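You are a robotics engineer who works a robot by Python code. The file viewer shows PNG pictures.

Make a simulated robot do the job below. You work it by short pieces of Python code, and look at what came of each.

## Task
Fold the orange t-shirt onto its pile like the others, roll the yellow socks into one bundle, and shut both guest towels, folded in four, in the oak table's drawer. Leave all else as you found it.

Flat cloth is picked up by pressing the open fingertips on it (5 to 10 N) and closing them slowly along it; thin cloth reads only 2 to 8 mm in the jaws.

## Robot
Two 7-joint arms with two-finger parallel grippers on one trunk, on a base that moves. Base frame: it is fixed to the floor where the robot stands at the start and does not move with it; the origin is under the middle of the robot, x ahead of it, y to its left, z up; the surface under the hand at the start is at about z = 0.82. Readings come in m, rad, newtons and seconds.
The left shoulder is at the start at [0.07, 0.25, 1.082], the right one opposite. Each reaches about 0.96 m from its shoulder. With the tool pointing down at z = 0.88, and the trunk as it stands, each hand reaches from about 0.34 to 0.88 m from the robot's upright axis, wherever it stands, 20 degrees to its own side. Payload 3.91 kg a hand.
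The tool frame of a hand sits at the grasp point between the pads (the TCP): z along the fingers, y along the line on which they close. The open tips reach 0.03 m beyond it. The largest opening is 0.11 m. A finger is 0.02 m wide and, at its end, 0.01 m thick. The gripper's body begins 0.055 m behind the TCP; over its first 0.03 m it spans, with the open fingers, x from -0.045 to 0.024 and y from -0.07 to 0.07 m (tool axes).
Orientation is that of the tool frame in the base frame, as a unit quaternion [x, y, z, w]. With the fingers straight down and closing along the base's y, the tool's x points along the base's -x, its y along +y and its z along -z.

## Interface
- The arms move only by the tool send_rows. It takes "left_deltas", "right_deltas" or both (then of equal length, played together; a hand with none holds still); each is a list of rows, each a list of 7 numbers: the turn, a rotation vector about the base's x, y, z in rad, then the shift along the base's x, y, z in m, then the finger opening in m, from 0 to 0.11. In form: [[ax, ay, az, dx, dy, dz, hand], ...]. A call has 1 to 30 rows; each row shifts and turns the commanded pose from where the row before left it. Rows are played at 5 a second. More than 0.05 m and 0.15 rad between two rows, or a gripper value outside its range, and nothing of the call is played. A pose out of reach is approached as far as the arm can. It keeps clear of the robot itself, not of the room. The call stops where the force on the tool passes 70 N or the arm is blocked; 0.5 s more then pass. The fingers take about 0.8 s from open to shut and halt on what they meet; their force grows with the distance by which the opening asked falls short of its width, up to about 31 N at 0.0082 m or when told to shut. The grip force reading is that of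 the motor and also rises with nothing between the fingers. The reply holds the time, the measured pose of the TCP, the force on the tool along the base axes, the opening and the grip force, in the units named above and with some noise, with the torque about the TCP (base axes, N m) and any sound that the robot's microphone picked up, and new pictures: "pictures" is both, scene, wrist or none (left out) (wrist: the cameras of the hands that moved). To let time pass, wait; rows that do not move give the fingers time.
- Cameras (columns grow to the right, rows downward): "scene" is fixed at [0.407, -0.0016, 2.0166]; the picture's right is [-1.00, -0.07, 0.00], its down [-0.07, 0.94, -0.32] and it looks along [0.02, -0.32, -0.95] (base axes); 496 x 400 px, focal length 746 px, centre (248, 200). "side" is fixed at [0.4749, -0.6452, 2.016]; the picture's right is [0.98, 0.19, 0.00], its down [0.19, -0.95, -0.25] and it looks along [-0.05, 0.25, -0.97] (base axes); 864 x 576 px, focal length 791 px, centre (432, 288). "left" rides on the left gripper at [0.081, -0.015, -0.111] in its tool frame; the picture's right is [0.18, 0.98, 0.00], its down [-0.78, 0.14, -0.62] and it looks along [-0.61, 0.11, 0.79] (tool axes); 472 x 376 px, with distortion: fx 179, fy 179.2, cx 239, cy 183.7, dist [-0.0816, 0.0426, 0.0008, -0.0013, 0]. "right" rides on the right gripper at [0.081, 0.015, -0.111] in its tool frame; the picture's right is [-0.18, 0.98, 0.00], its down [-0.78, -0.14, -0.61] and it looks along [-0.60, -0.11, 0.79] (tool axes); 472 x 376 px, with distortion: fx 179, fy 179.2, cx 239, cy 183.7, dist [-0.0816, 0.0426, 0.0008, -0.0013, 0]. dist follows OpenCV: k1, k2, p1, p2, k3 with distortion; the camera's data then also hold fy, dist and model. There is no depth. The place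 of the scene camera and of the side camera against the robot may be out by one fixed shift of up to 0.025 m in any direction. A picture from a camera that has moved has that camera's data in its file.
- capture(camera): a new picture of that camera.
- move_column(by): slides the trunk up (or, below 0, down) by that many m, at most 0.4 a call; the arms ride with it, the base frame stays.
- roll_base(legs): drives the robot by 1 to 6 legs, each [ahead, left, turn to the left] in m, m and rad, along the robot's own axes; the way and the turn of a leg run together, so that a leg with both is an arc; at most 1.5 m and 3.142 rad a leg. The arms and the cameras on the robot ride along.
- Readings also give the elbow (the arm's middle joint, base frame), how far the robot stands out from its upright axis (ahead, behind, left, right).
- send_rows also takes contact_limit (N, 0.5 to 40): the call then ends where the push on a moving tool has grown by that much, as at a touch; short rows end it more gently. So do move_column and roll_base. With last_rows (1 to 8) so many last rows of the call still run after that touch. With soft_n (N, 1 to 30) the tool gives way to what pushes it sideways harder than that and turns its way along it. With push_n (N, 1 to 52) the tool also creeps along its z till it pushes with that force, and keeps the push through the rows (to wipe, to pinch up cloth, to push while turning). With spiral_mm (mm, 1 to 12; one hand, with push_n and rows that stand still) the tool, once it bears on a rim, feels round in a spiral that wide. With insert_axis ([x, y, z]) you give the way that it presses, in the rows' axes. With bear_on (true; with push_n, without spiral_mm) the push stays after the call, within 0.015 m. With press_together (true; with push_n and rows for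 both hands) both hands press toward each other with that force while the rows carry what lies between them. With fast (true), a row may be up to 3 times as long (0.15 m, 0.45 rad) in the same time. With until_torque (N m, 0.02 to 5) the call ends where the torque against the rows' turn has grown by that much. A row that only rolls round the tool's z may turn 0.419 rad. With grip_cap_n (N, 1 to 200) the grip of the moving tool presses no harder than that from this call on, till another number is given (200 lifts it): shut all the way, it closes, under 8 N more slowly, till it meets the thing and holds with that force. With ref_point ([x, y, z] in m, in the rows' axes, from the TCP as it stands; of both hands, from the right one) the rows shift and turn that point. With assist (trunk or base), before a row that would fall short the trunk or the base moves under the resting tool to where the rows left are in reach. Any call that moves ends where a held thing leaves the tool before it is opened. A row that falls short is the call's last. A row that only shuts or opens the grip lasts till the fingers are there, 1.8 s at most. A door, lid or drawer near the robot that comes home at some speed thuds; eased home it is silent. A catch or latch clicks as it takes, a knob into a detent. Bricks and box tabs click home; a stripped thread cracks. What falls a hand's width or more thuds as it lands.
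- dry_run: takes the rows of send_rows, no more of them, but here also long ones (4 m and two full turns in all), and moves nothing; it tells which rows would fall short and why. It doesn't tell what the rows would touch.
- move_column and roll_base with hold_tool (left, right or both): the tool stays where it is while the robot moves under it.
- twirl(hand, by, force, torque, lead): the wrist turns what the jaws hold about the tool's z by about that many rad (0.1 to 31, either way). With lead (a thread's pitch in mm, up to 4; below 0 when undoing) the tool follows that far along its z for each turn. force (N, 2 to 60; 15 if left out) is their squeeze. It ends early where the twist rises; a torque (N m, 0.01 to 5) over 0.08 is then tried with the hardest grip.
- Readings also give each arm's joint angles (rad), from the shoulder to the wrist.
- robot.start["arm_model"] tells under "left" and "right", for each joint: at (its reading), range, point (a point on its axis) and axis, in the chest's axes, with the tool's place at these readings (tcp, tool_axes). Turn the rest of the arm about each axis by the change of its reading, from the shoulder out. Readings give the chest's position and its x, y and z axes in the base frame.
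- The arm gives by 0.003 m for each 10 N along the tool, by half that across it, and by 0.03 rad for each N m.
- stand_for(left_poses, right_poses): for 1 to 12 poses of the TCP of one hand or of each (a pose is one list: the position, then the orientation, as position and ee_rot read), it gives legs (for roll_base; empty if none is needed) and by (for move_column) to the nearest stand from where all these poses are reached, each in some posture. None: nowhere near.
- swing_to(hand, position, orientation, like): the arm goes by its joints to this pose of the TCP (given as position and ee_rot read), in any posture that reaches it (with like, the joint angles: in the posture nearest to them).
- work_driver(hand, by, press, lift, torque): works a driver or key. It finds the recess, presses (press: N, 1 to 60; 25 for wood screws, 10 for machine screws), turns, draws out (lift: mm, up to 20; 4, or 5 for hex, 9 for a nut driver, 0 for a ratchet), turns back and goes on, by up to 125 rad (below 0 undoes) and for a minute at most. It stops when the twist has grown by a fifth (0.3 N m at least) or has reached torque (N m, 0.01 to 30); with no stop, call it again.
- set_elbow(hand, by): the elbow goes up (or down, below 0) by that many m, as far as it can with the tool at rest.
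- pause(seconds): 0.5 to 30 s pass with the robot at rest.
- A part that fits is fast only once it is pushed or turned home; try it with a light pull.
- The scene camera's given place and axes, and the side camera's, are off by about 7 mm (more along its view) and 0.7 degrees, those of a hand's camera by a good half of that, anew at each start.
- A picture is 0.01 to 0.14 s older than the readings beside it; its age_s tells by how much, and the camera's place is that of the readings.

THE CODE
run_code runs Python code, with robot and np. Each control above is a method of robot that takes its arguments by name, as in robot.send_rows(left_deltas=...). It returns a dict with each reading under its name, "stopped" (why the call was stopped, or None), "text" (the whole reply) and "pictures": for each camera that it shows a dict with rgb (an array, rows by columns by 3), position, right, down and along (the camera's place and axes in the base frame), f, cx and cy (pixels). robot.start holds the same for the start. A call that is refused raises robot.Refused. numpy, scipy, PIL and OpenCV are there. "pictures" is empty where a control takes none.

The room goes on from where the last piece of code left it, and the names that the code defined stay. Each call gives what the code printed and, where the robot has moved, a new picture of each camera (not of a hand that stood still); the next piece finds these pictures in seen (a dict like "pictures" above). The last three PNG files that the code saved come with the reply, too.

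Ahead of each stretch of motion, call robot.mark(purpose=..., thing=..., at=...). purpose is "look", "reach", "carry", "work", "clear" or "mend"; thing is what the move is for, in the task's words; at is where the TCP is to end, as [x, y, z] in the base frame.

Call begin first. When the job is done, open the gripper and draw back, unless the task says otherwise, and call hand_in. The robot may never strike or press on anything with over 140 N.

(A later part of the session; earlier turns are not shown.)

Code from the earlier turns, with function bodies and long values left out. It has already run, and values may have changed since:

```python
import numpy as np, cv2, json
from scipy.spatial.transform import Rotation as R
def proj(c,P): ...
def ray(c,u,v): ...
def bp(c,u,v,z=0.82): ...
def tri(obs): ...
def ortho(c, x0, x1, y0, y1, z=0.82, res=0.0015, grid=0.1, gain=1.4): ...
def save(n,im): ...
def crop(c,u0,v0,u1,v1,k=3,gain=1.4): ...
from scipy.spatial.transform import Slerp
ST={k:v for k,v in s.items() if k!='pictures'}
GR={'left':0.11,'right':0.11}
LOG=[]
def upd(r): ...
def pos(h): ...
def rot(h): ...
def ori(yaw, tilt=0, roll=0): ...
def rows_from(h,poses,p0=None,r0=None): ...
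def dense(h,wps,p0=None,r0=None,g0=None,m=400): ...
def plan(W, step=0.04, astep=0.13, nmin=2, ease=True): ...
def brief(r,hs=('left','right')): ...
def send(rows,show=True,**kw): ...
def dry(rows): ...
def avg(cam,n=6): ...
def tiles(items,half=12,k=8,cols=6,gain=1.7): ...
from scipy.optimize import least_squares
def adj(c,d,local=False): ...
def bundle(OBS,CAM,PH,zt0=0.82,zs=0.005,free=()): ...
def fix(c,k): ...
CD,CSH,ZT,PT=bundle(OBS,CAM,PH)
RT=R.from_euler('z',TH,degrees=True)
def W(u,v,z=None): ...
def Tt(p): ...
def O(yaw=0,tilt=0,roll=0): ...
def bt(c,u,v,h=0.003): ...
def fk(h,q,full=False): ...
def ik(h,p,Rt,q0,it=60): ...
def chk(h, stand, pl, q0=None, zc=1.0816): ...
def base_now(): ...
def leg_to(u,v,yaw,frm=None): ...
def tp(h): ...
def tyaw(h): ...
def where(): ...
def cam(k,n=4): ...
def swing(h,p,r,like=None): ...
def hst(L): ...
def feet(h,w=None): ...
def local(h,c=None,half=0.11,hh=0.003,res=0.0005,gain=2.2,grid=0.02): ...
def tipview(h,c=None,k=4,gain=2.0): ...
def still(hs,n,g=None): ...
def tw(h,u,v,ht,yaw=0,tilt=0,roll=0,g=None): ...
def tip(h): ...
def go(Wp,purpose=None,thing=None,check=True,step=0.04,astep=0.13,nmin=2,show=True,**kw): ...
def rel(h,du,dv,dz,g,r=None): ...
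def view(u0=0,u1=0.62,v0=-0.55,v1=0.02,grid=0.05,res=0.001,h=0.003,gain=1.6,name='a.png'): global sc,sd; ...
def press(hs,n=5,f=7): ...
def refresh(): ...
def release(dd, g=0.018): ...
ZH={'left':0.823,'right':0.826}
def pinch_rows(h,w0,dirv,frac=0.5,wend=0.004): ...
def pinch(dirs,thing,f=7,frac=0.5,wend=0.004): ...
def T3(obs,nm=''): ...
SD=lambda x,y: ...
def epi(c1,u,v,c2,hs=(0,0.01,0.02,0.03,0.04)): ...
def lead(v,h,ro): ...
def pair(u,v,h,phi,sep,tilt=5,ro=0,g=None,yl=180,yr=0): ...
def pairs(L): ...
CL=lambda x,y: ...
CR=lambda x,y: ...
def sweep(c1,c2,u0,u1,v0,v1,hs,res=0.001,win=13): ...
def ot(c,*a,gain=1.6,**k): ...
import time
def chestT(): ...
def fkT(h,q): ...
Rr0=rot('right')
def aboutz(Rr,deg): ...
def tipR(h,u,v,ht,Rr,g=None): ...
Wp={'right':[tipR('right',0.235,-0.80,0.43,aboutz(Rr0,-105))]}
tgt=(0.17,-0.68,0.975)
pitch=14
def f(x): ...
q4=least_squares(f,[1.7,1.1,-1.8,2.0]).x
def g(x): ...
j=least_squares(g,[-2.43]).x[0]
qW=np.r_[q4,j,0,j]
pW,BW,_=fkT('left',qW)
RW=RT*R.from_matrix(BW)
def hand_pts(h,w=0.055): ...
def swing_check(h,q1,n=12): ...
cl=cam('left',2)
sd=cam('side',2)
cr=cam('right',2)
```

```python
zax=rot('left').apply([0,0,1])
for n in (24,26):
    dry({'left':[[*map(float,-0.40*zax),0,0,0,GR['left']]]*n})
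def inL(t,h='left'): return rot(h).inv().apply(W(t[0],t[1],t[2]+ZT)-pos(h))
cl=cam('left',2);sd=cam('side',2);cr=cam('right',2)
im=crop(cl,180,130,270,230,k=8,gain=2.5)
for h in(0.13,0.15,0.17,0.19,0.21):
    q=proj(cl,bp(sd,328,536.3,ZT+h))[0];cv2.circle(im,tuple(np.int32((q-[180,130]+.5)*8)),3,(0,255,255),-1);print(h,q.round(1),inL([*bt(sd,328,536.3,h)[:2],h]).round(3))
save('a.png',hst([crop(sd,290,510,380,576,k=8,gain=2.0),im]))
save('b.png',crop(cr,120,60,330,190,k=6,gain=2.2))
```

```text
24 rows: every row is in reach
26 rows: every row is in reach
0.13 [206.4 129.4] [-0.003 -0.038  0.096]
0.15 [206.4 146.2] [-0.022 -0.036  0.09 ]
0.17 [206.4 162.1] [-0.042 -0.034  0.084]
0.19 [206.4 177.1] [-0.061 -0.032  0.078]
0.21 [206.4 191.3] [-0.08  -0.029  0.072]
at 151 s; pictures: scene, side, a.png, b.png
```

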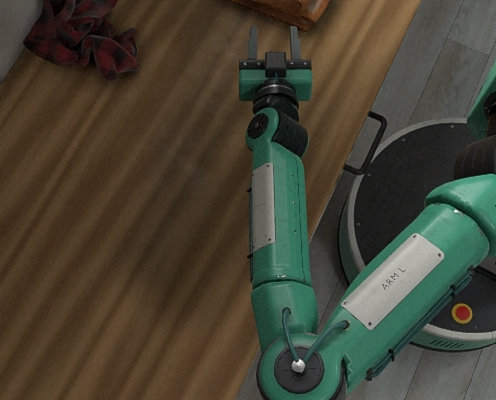

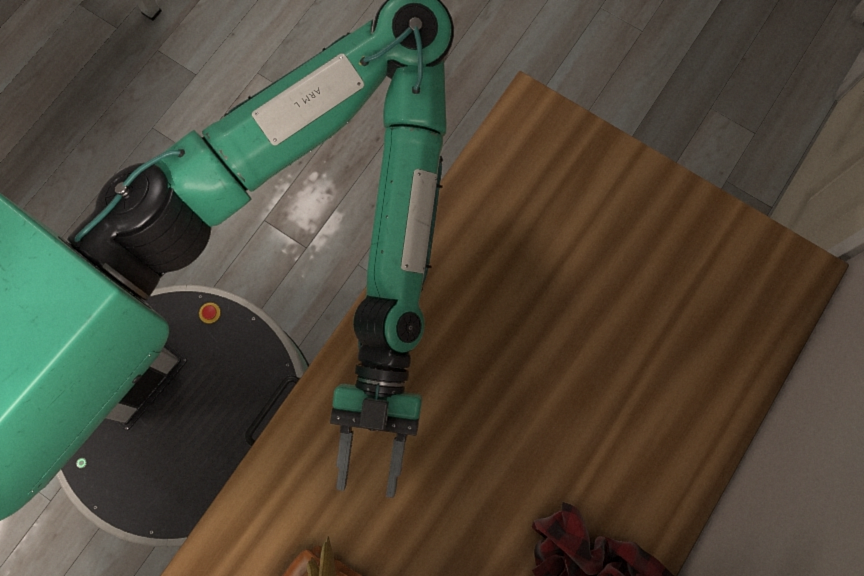

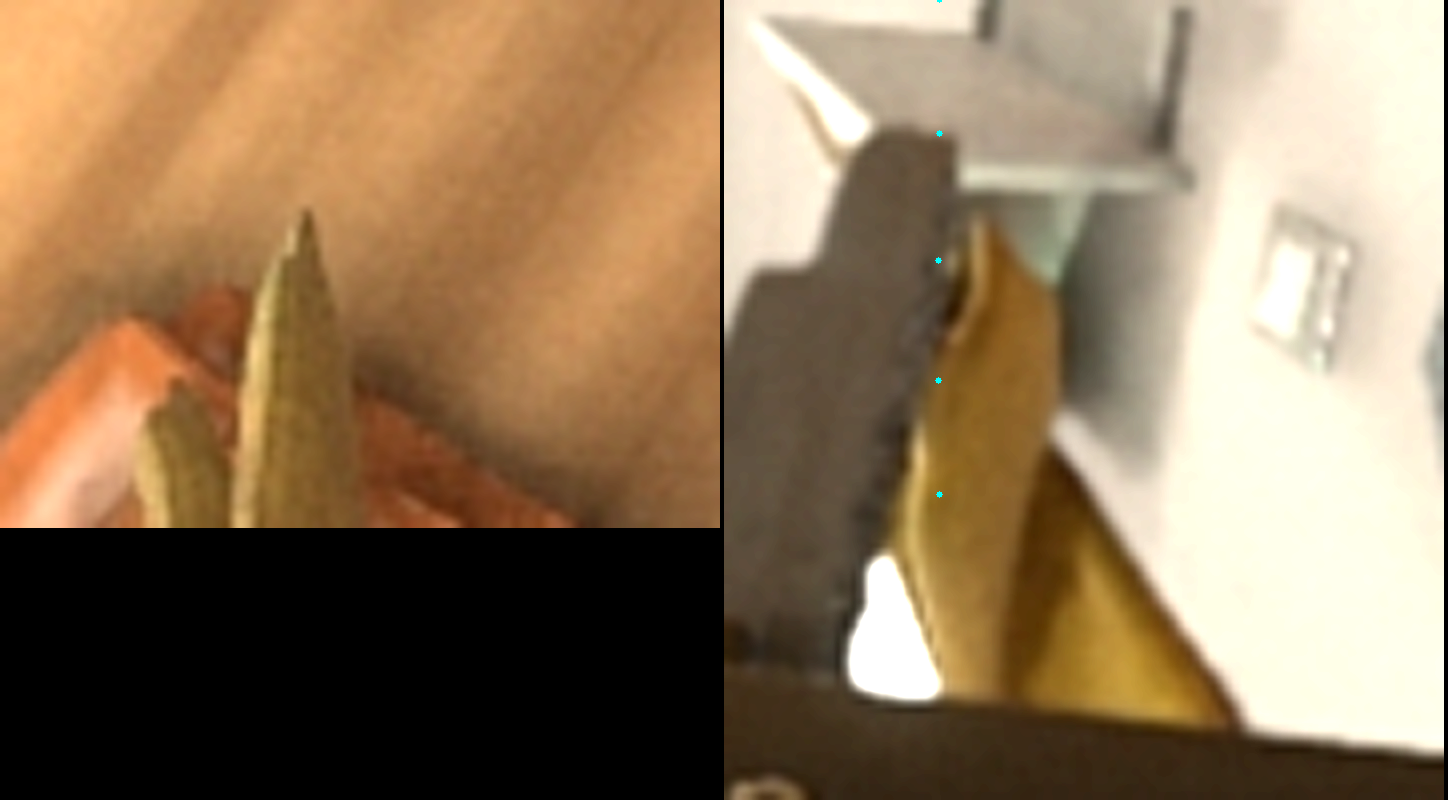

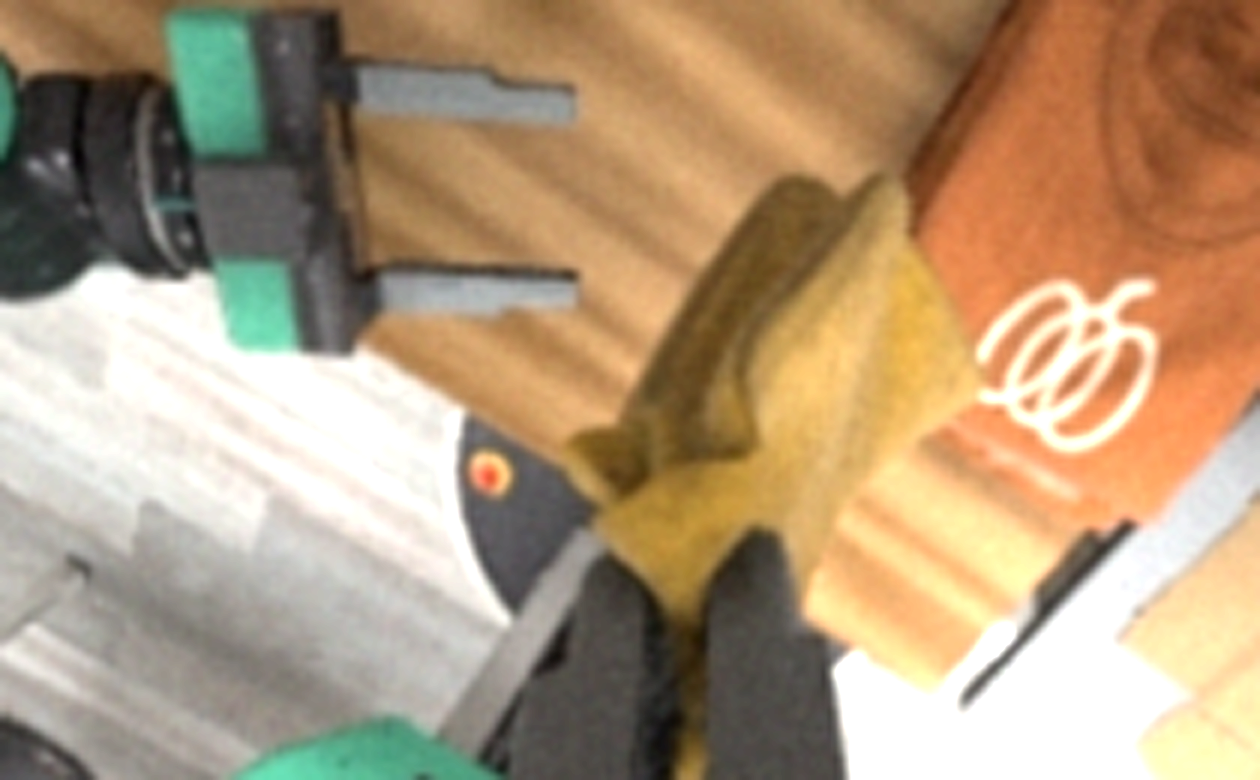

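```python
def mvL(d): return rot('left').apply(d)
p0=pos('right')
Wp={'right':[(p0+mvL([0.012,0.034,-0.03]),None,None),(p0+mvL([0.04,0.039,-0.09]),None,None)]}
go(Wp,'carry','yellow socks',step=0.012)
time.sleep(1.5)
cl=cam('left',2);sd=cam('side',2);sc=cam('scene',2)
save('a.png',hst([crop(sd,310,420,430,550,k=5,gain=2.0),crop(cl,170,100,310,230,k=5,gain=2.2)]))
save('b.png',crop(sc,220,0,330,100,k=7,gain=2.2))
```

```text
t 154.0 stopped: None
  right p [ 0.4489 -0.6536  1.2679] F [-0.3, 0.0, -0.4] w 0.0061 g 7.6 q [2.105, -0.131, -1.314, 0.895, 2.084, -1.892, -2.672]
  > right joints allow a turn about the tool's z of: [5.934, -0.349]
at 156 s; pictures: scene, right, side, a.png, b.png
```

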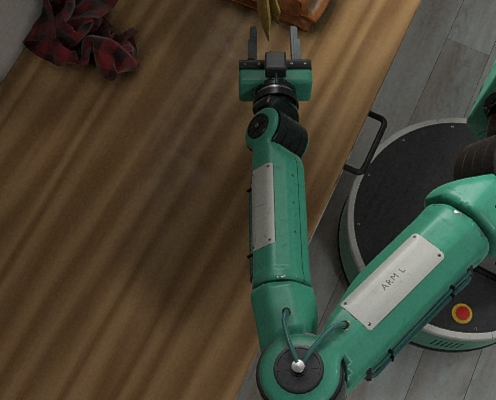

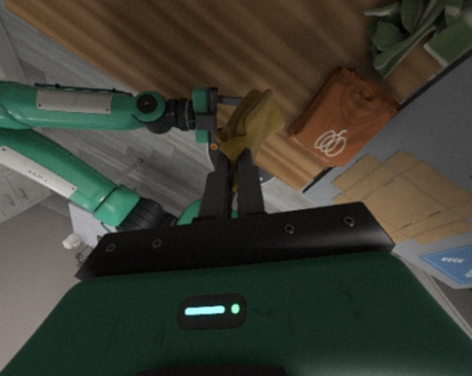

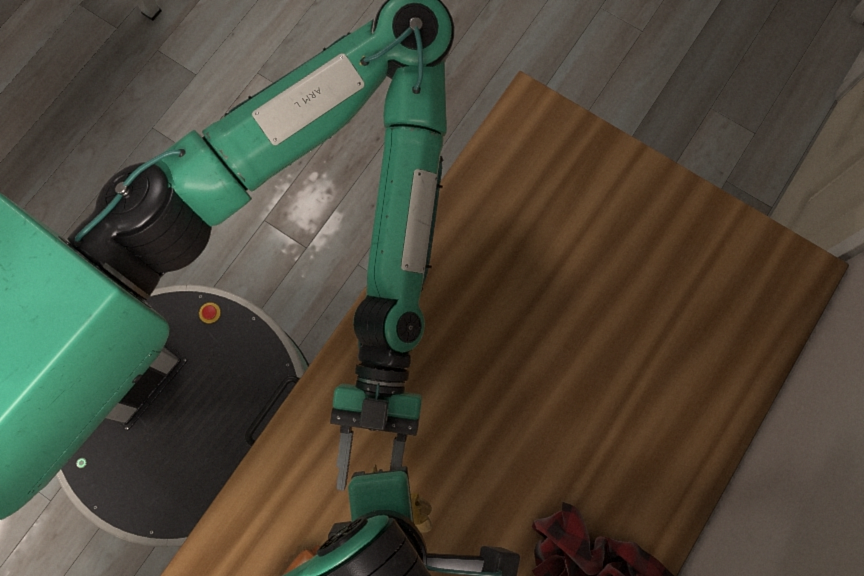

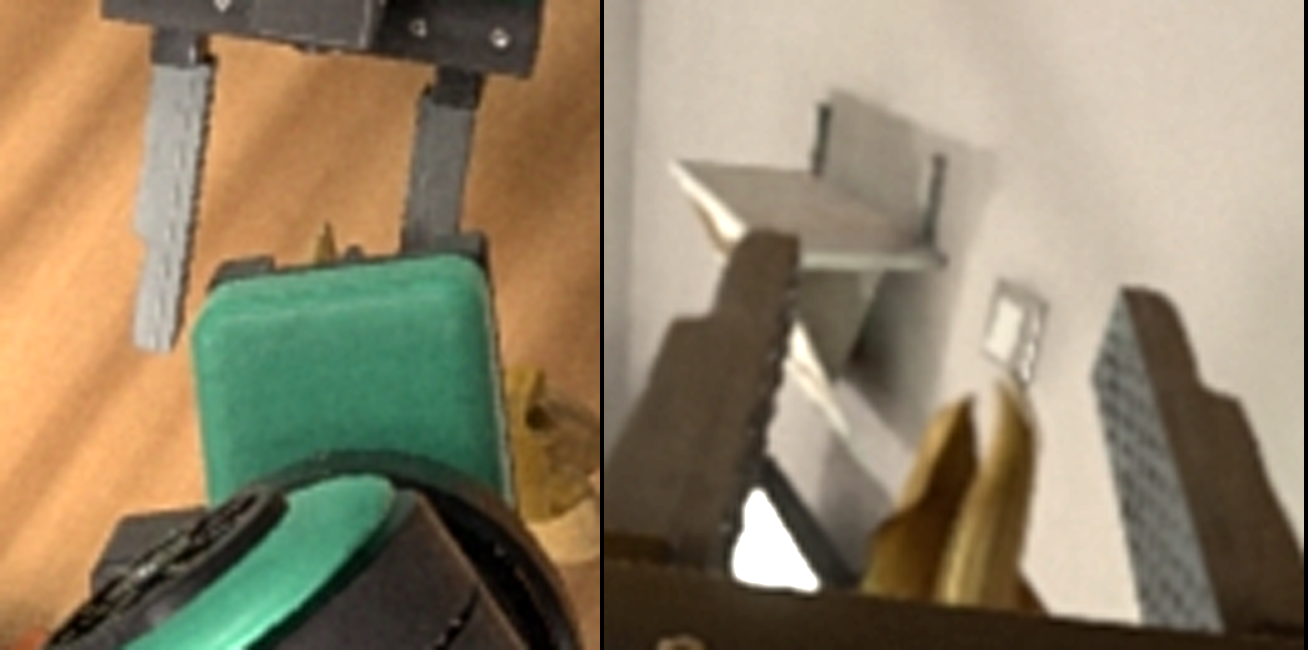

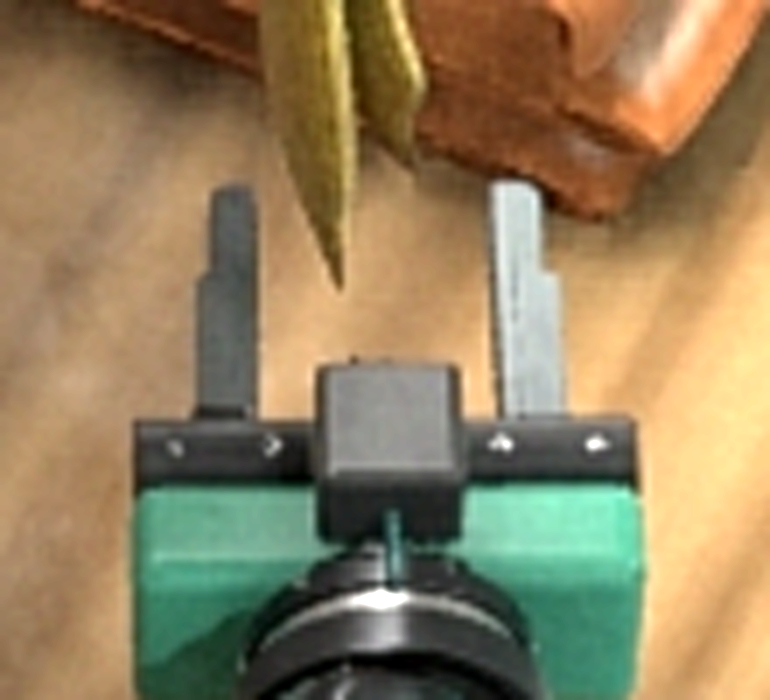

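```python
for nm,o in[('A ear sc+sd',[(sc,268.6,41.4),(sd,375.4,464.8)]),('A ear sc+left',[(sc,268.6,41.4),(cl,250.2,175.6)]),('B ear',[(sc,279.3,24.3),(cl,243.6,179.4)])]:
    print(inL(T3(o,nm)).round(4))
for nm,o in[('fingertip',[(sc,220+515/7,183/7),(sd,310+152/5,420+350/5)])]: print(inL(T3(o,nm)).round(4))
im=crop(cl,200,130,290,230,k=9,gain=2.5)
for x in(-0.02,-0.01,0,0.01):
    for z in(-0.02,0,0.02,0.04,0.06):
        q=proj(cl,pos('left')+mvL([x,0,z]))[0];cv2.circle(im,tuple(np.int32((q-[200,130]+.5)*9)),3,(0,255,255) if x else (255,0,0),-1)
save('a.png',im)
```

```text
A ear sc+sd [ 0.178 -0.673  0.168] [array([-0.2,  0. ]), array([-0.3, -0. ])]
[-0.0168  0.01   -0.0068]
A ear sc+left [ 0.182 -0.683  0.149] [array([-0.4,  0.1]), array([-0.8, -0.1])]
[-0.001   0.0097  0.0087]
B ear [ 0.183 -0.707  0.162] [array([-5.2,  0.7]), array([-8.7, -0.7])]
[-0.0193  0.0003  0.0265]
fingertip [ 0.157 -0.724  0.153] [array([-0.4,  0. ]), array([-0.5, -0. ])]
[-0.0108 -0.0308  0.0327]
at 156 s; pictures: a.png
```

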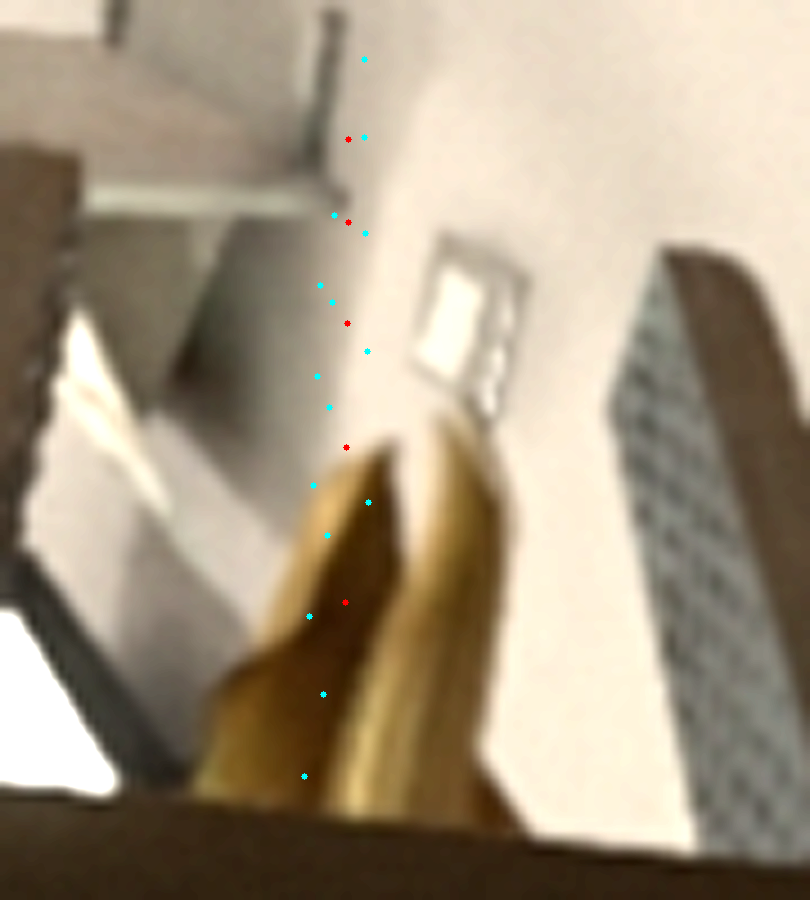

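```python
go({'right':[(pos('right')+mvL([0.042,-0.003,-0.012]),None,None)]},'carry','yellow socks',step=0.012)
robot.mark(purpose='work',thing='yellow socks',at=pos('left').tolist())
r=send({'left':[[0,0,0,0,0,0,0.03],[0,0,0,0,0,0,0.0],[0,0,0,0,0,0,0.0]]})
cl=cam('left',2);sd=cam('side',2);sc=cam('scene',2)
save('a.png',hst([crop(sc,220,0,330,100,k=6,gain=2.2),crop(cl,170,100,310,230,k=5,gain=2.2)]))
```

```text
t 157.5 stopped: None
  right p [ 0.4439 -0.6322  1.2302] F [-0.2, 0.0, -0.4] w 0.0061 g 8.3 q [2.061, -0.12, -1.337, 1.014, 2.082, -1.81, -2.602]
  > right joints allow a turn about the tool's z of: [5.934, -0.349]
t 158.9 stopped: None
  left p [ 0.4003 -0.6099  0.9746] F [0.1, 0.1, 0.2] w 0.0038 g 30.3 q [1.925, 1.318, -2.176, 2.381, -2.491, -0.002, -2.353]
  > left joints allow a turn about the tool's z of: [0.873, -6.109]
at 159 s; pictures: scene, right, left, side, a.png
```

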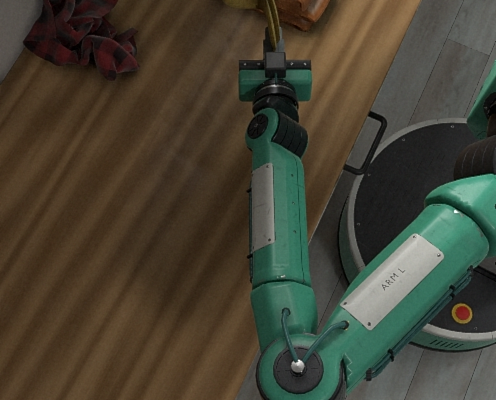

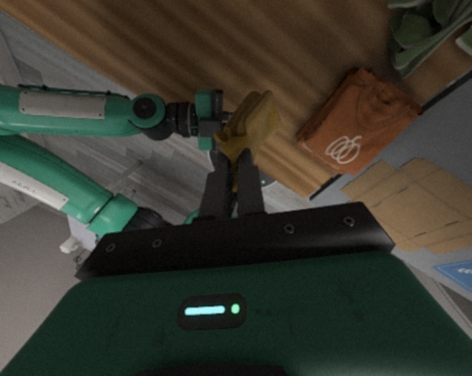

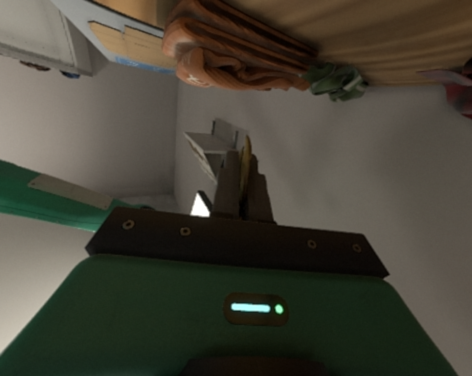

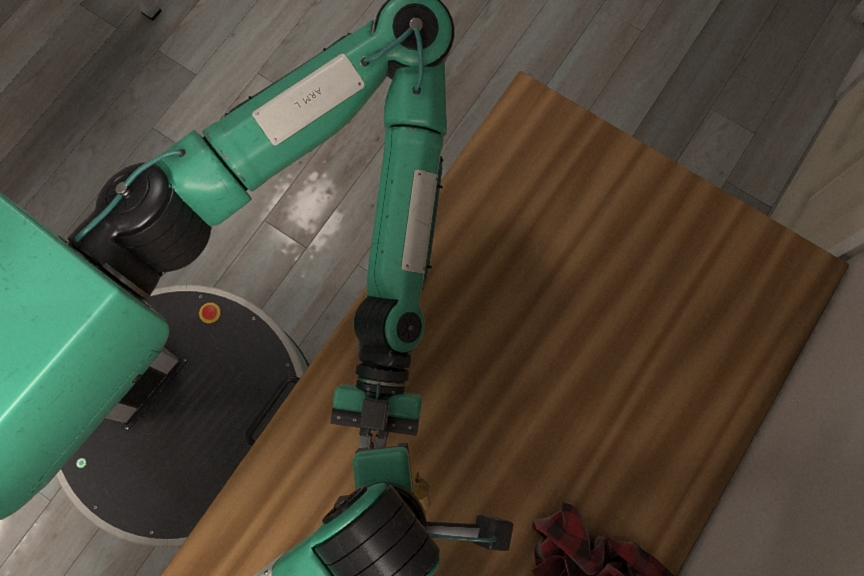

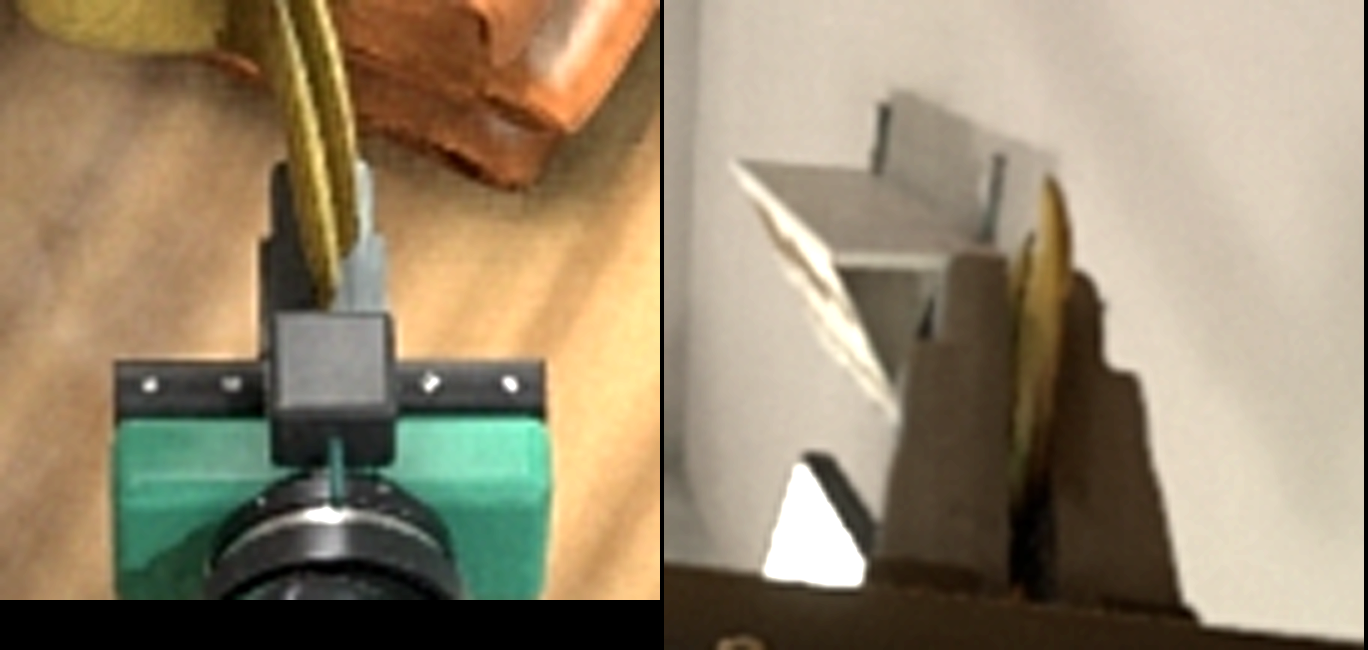

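```python
WP0=pos('left').copy();WR0=rot('left')
tR=WR0.inv().apply(pos('right')+rot('right').apply([0,0,0.03])-WP0);print('right tip in winder frame',tR.round(4))
ps=np.radians(np.arange(0,900,1.0))
hh=np.where(ps<np.pi/2,0.01*np.sin(ps),0.01*abs(np.sin(ps))+0.0155*abs(np.cos(ps)))+np.interp(np.degrees(ps),[0,60,400,480,760,840],[0,0.004,0.004,0.011,0.011,0.018])
TAKE=np.cumsum(hh)*np.radians(1)
take=lambda psi:np.interp(psi,np.degrees(ps),TAKE)
print([(a,round(take(a),3)) for a in(90,180,270,360,450,540,630)])
D0=-tR[0]
Rlift=WR0*R.from_matrix(np.array([[0,0,-1],[0,1,0],[1,0,0]]).T)   # fingers along the winder's +x, camera beyond its tips
print('lift pose',RT.inv().apply(Rlift.apply([-1,0,0])).round(2),RT.inv().apply(Rlift.apply([0,0,1])).round(2),'now',RT.inv().apply(rot('right').apply([0,0,1])).round(2))
def lifter(theta,orb,zl,slack,lat):
    psi=theta+orb;Dd=D0-take(psi)-slack;o=np.radians(orb)
    d=np.array([-np.cos(o),-np.sin(o)]);n=np.array([-np.sin(o),np.cos(o)])
    xy=d*Dd+n*lat
    return WP0+WR0.apply([xy[0],xy[1],zl])
TH_now=0
def wind(seq):
    # seq: (theta,orb,zl,slack,lat,Rright)
    L=[(WP0,WR0*R.from_euler('z',-a[0],degrees=True),0.0) for a in seq]
    Rr=[(lifter(*a[:5])-a[5].apply([0,0,0.03]),a[5],0.0) for a in seq]
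    rows={'left':rows_from('left',L),'right':rows_from('right',Rr)}
    for x in rows['left']:
        x[3:6]=[0,0,0];ax=WR0.apply([0,0,1]);x[:3]=[float(k) for k in ax*np.dot(ax,x[:3])]
    return rows
```

```text
right tip in winder frame [-0.2244  0.0412 -0.0357]
[(90, np.float64(0.014)), (180, np.float64(0.046)), (270, np.float64(0.078)), (360, np.float64(0.11)), (450, np.float64(0.143)), (540, np.float64(0.186)), (630, np.float64(0.228))]
lift pose [ 0.41 -0.88 -0.24] [-0.1   0.21 -0.97] now [-0.1   0.18 -0.98]
at 159 s; pictures: none, as the robot has not moved
```

```python
Rlift=WR0*R.from_matrix(np.array([[0,0,1],[0,-1,0],[1,0,0]]).T)
print(np.degrees((Rlift*Rr0.inv()).magnitude()))
D0=0.229
n=14;sl=Slerp([0,1],R.concatenate([rot('right'),Rlift]))
seq=[]
for i in range(1,n+1):
    t=i/n;seq.append((170*t**1.7,0,-0.036+0.024*t,0.005-0.003*t,0.041-0.022*t,sl(t)))
rows=wind(seq);print(np.abs(np.array(rows['left'])).max(0).round(3),np.linalg.norm(np.array(rows['right'])[:,:3],axis=1).max())
d=dry(rows)
if 'every row' in d['text']:
    robot.mark(purpose='work',thing='yellow socks',at=WP0.tolist());send(rows);where()
def look3():
    global cl,cr,sd,sc
    cl=cam('left',2);cr=cam('right',2);sd=cam('side',2);sc=cam('scene',2)
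    save('a.png',np.vstack([hst([crop(sc,210,0,340,100,k=5,gain=2.2),crop(sd,310,430,440,530,k=5,gain=2.0)]),hst([crop(cl,170,100,300,230,k=5,gain=2.0),crop(cr,170,60,300,190,k=5,gain=2.0)])]))
look3()
```

```text
2.0302924515391196
[0.021 0.34  0.084 0.    0.    0.    0.   ] 0.13046997428747614
14 rows: every row is in reach
t 162.4 stopped: None
  left p [ 0.4003 -0.6096  0.9754] F [-0.2, 0.5, 0.2] w 0.0038 g 30.6 q [2.054, 1.295, -2.321, 2.381, -1.656, -0.052, -0.208]
  right p [ 0.4221 -0.6472  1.185 ] F [-0.1, 0.3, -0.6] w 0.0061 g 7.5 q [2.168, 0.009, -1.623, 1.244, 2.33, -1.557, -0.817]
  > left joints allow a turn about the tool's z of: [3.84, -6.283]
  > right joints allow a turn about the tool's z of: [4.014, -2.269]
base [-0.313 -0.818 -4.291] chest z 1.083
  left uvz [ 0.17   -0.6788  0.9754] yaw 78 zaxis [ 0.42 -0.88 -0.23] w 0.0038 elbow [-0.08 -0.2   1.13]
  right uvz [ 0.2041 -0.7057  1.185 ] yaw 116 zaxis [-0.11  0.21 -0.97] w 0.0061 elbow [ 0.07 -1.08  1.31]
at 163 s; pictures: scene, right, left, side, a.png
```

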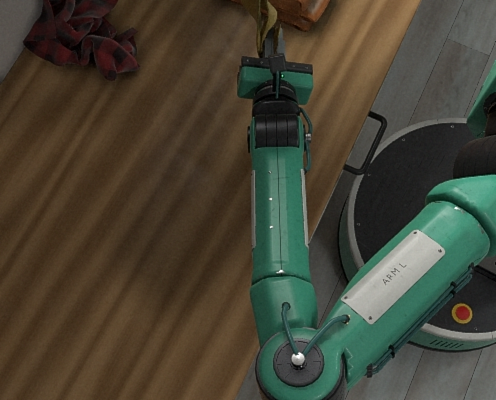

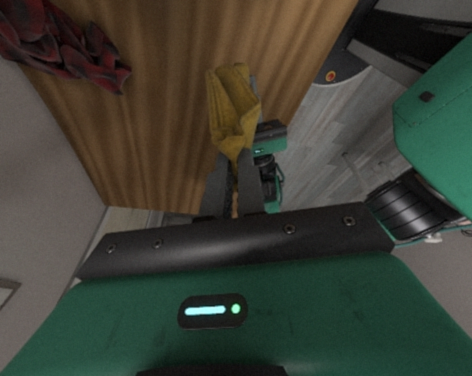

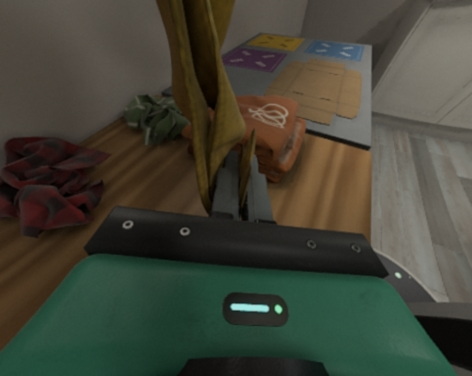

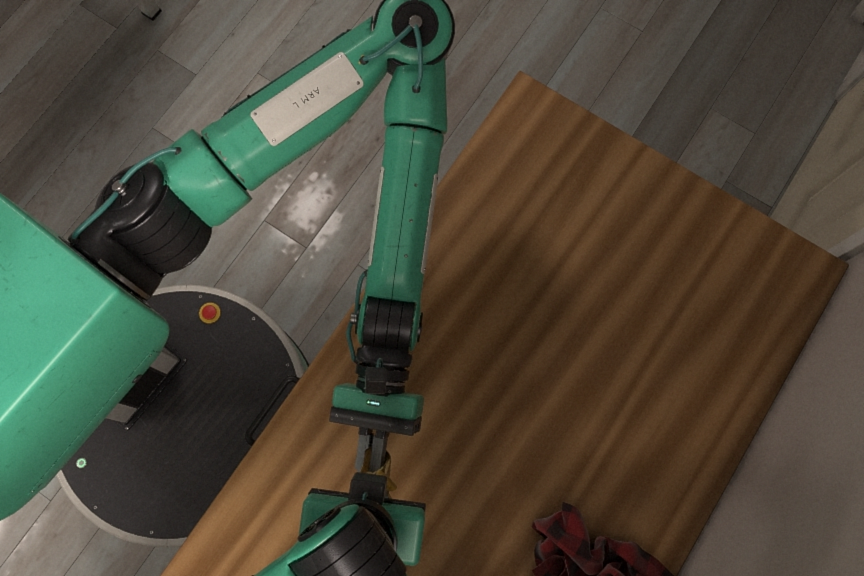

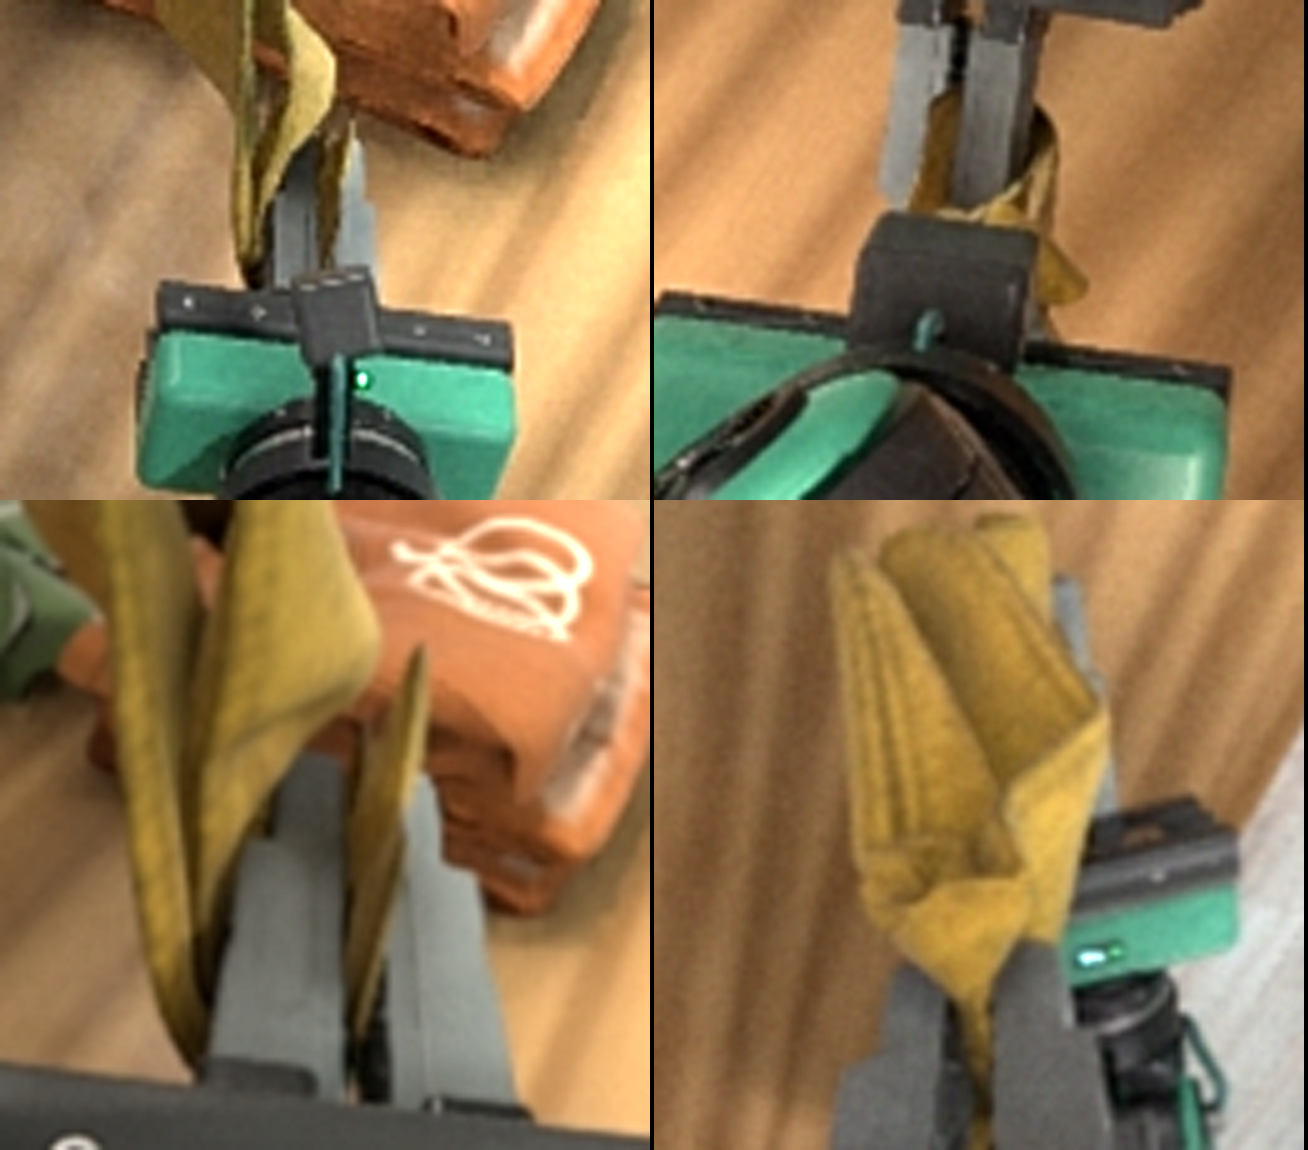

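```python
n=9;seq=[]
for i in range(1,n+1):
    t=i/n;seq.append((170+165*t,0,-0.012-0.018*min(1,t*2.5),0.002,0.019,Rlift))
rows=wind(seq);d=dry(rows)
if 'every row' in d['text']: send(rows)
look3()
```

```text
9 rows: every row is in reach
t 165.7 stopped: None
  left p [ 0.4005 -0.6099  0.9745] F [-0.2, 0.5, 1.2] w 0.0038 g 31.1 q [1.925, 1.318, -2.173, 2.377, -0.274, 0.009, 1.274]
  right p [ 0.4207 -0.6177  1.1346] F [-0.3, -0.1, -1.2] w 0.0061 g 7.6 q [2.124, -0.023, -1.649, 1.325, 2.286, -1.445, -0.752]
  > left joints allow a turn about the tool's z of: [6.283, -4.712]
  > right joints allow a turn about the tool's z of: [4.014, -2.443]
at 170 s; pictures: scene, right, left, side, a.png
```

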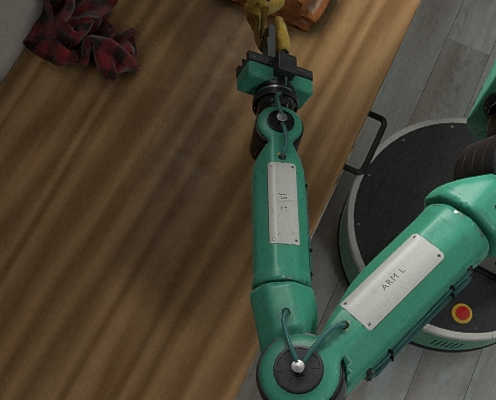

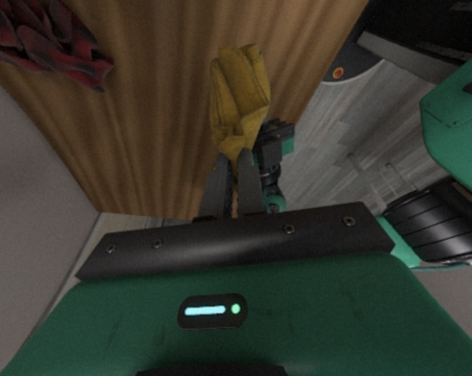

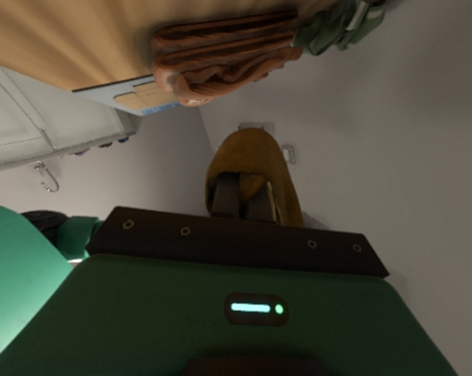

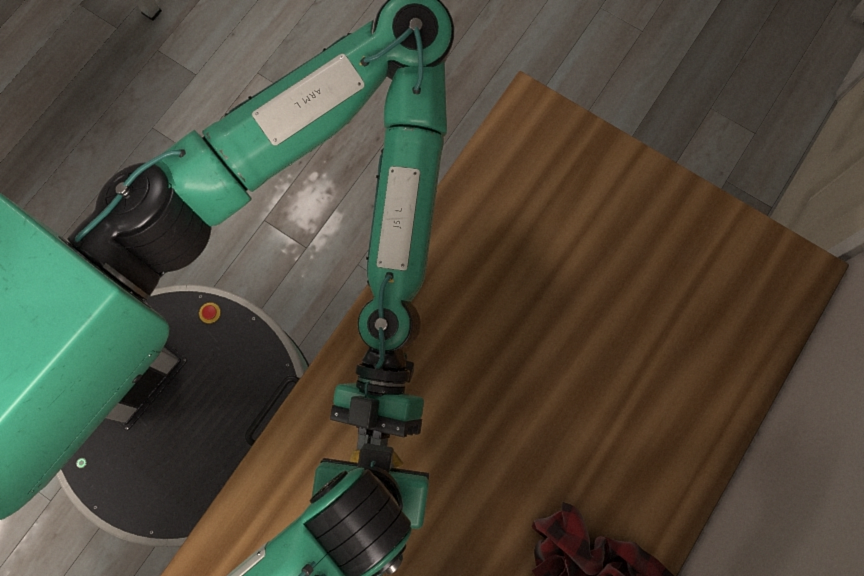

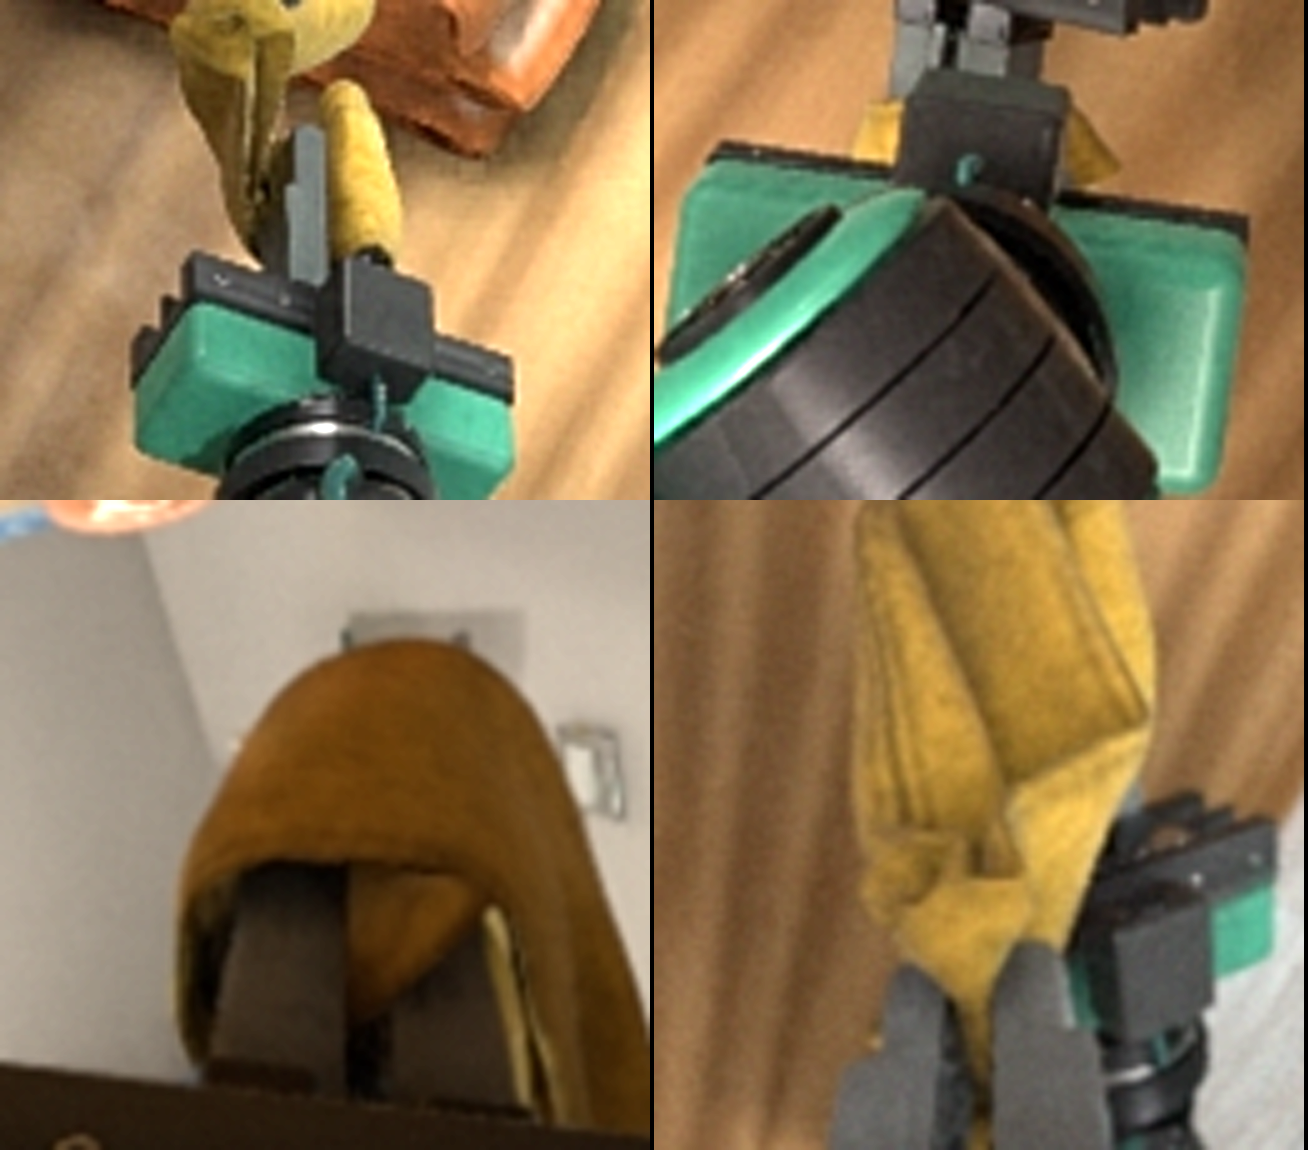

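```python
n=6;seq=[]
for i in range(1,n+1):
    t=i/n;seq.append((335+110*t,0,-0.03+0.012*max(0,2*t-1),0.002+0.004*t,0.019+0.004*t,Rlift))
rows=wind(seq);d=dry(rows)
if 'every row' in d['text']: send(rows)
look3()
```

```text
6 rows: every row is in reach
t 176.8 stopped: None
  left p [ 0.3996 -0.6105  0.9755] F [-0.2, 0.1, 0.2] w 0.0038 g 30.7 q [1.958, 1.312, -2.206, 2.379, 0.724, 0.012, 2.203]
  right p [ 0.4236 -0.6171  1.0875] F [-0.2, 0.1, -0.1] w 0.0049 g 31.1 q [2.068, -0.016, -1.689, 1.384, 2.248, -1.365, -0.744]
  > left joints allow a turn about the tool's z of: [6.283, -1.571]
  > right joints allow a turn about the tool's z of: [4.014, -2.443]
at 181 s; pictures: scene, right, left, side, a.png
```

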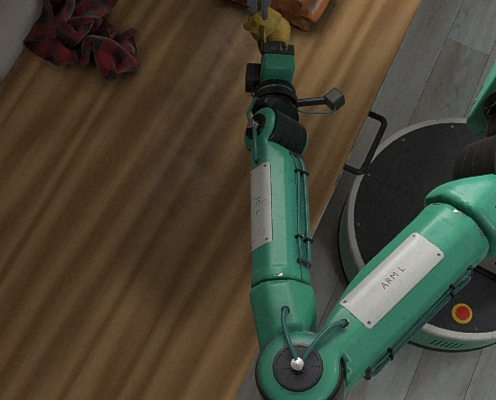

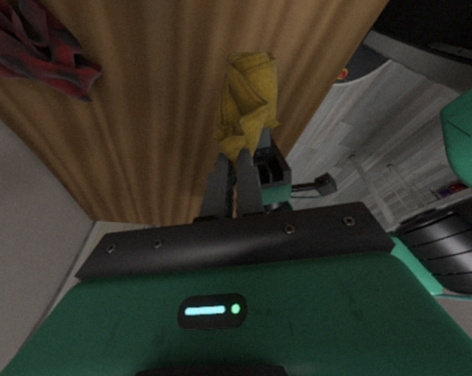

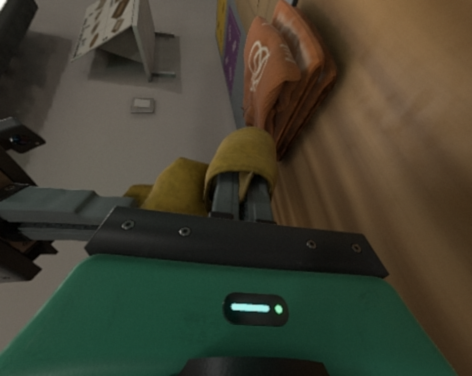

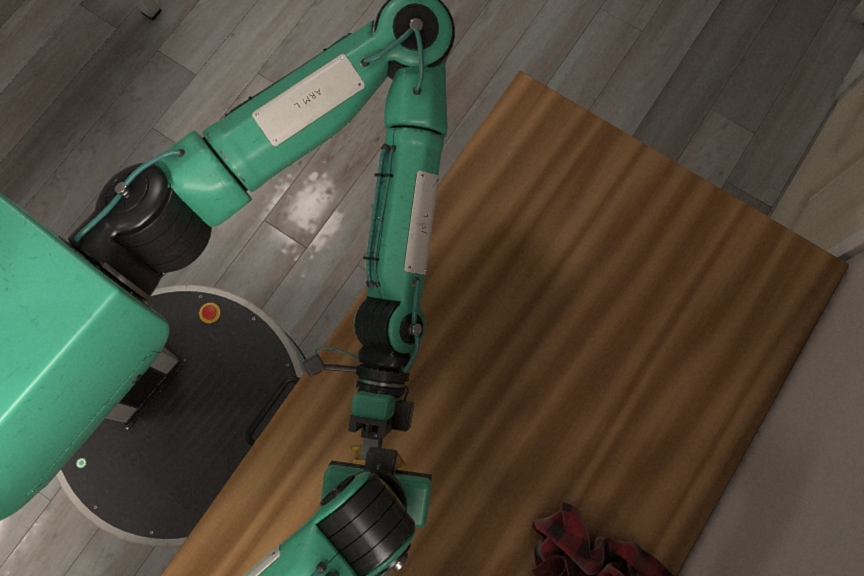

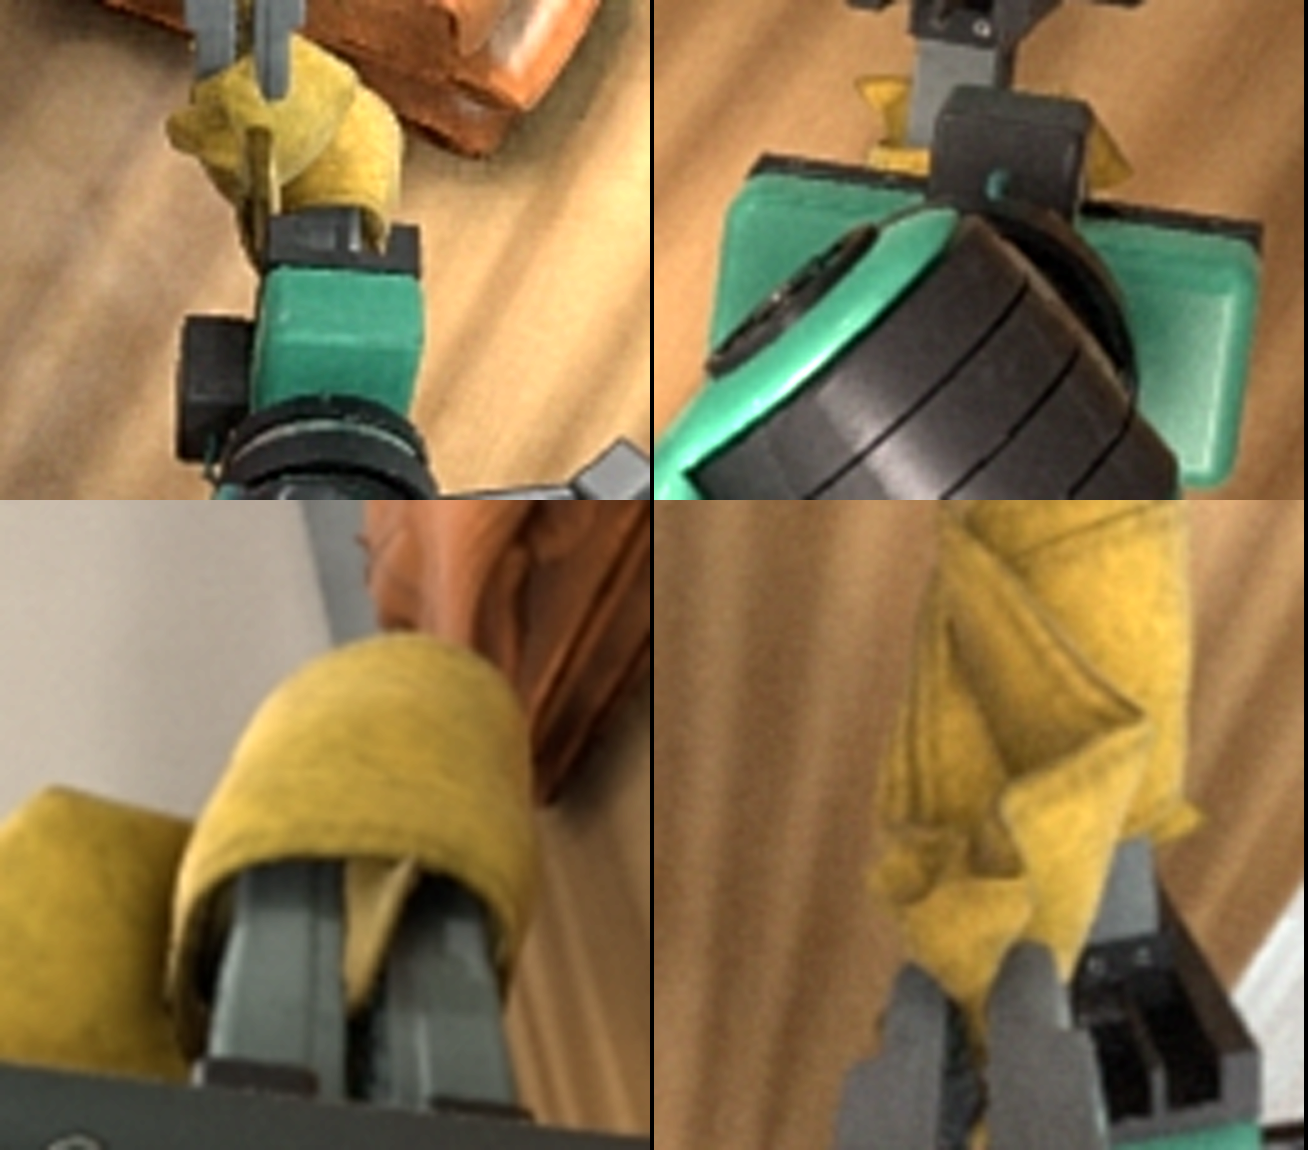

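```python
n=6;seq=[]
for i in range(1,n+1):
    t=i/n;seq.append((445+40*min(1,1.4*t),62*t**1.5,-0.018+0.02*t,0.005-0.004*t,0.023+0.007*t,Rlift))
print([WR0.inv().apply(lifter(*a[:5])-WP0).round(3) for a in seq])
rows=wind(seq);d=dry(rows)
if 'every row' in d['text']: send(rows)
look3()
```

```text
[array([-0.08 ,  0.018, -0.015]), array([-0.075,  0.01 , -0.011]), array([-0.068,  0.001, -0.008]), array([-0.059, -0.006, -0.005]), array([-0.052, -0.014, -0.001]), array([-0.045, -0.02 ,  0.002])]
6 rows: every row is in reach
t 187.1 stopped: None
  left p [ 0.3994 -0.6108  0.9752] F [-3.0, -0.5, -0.4] w 0.0038 g 30.7 q [1.955, 1.311, -2.204, 2.379, 1.091, 0.012, 2.532]
  right p [ 0.3815 -0.631   1.0472] F [2.6, 1.5, 0.0] w 0.0049 g 30.8 q [2.061, 0.073, -1.728, 1.604, 2.201, -1.255, -0.658]
  > left joints allow a turn about the tool's z of: [6.283, -2.094]
  > right joints allow a turn about the tool's z of: [4.014, -2.443]
at 192 s; pictures: scene, right, left, side, a.png
```

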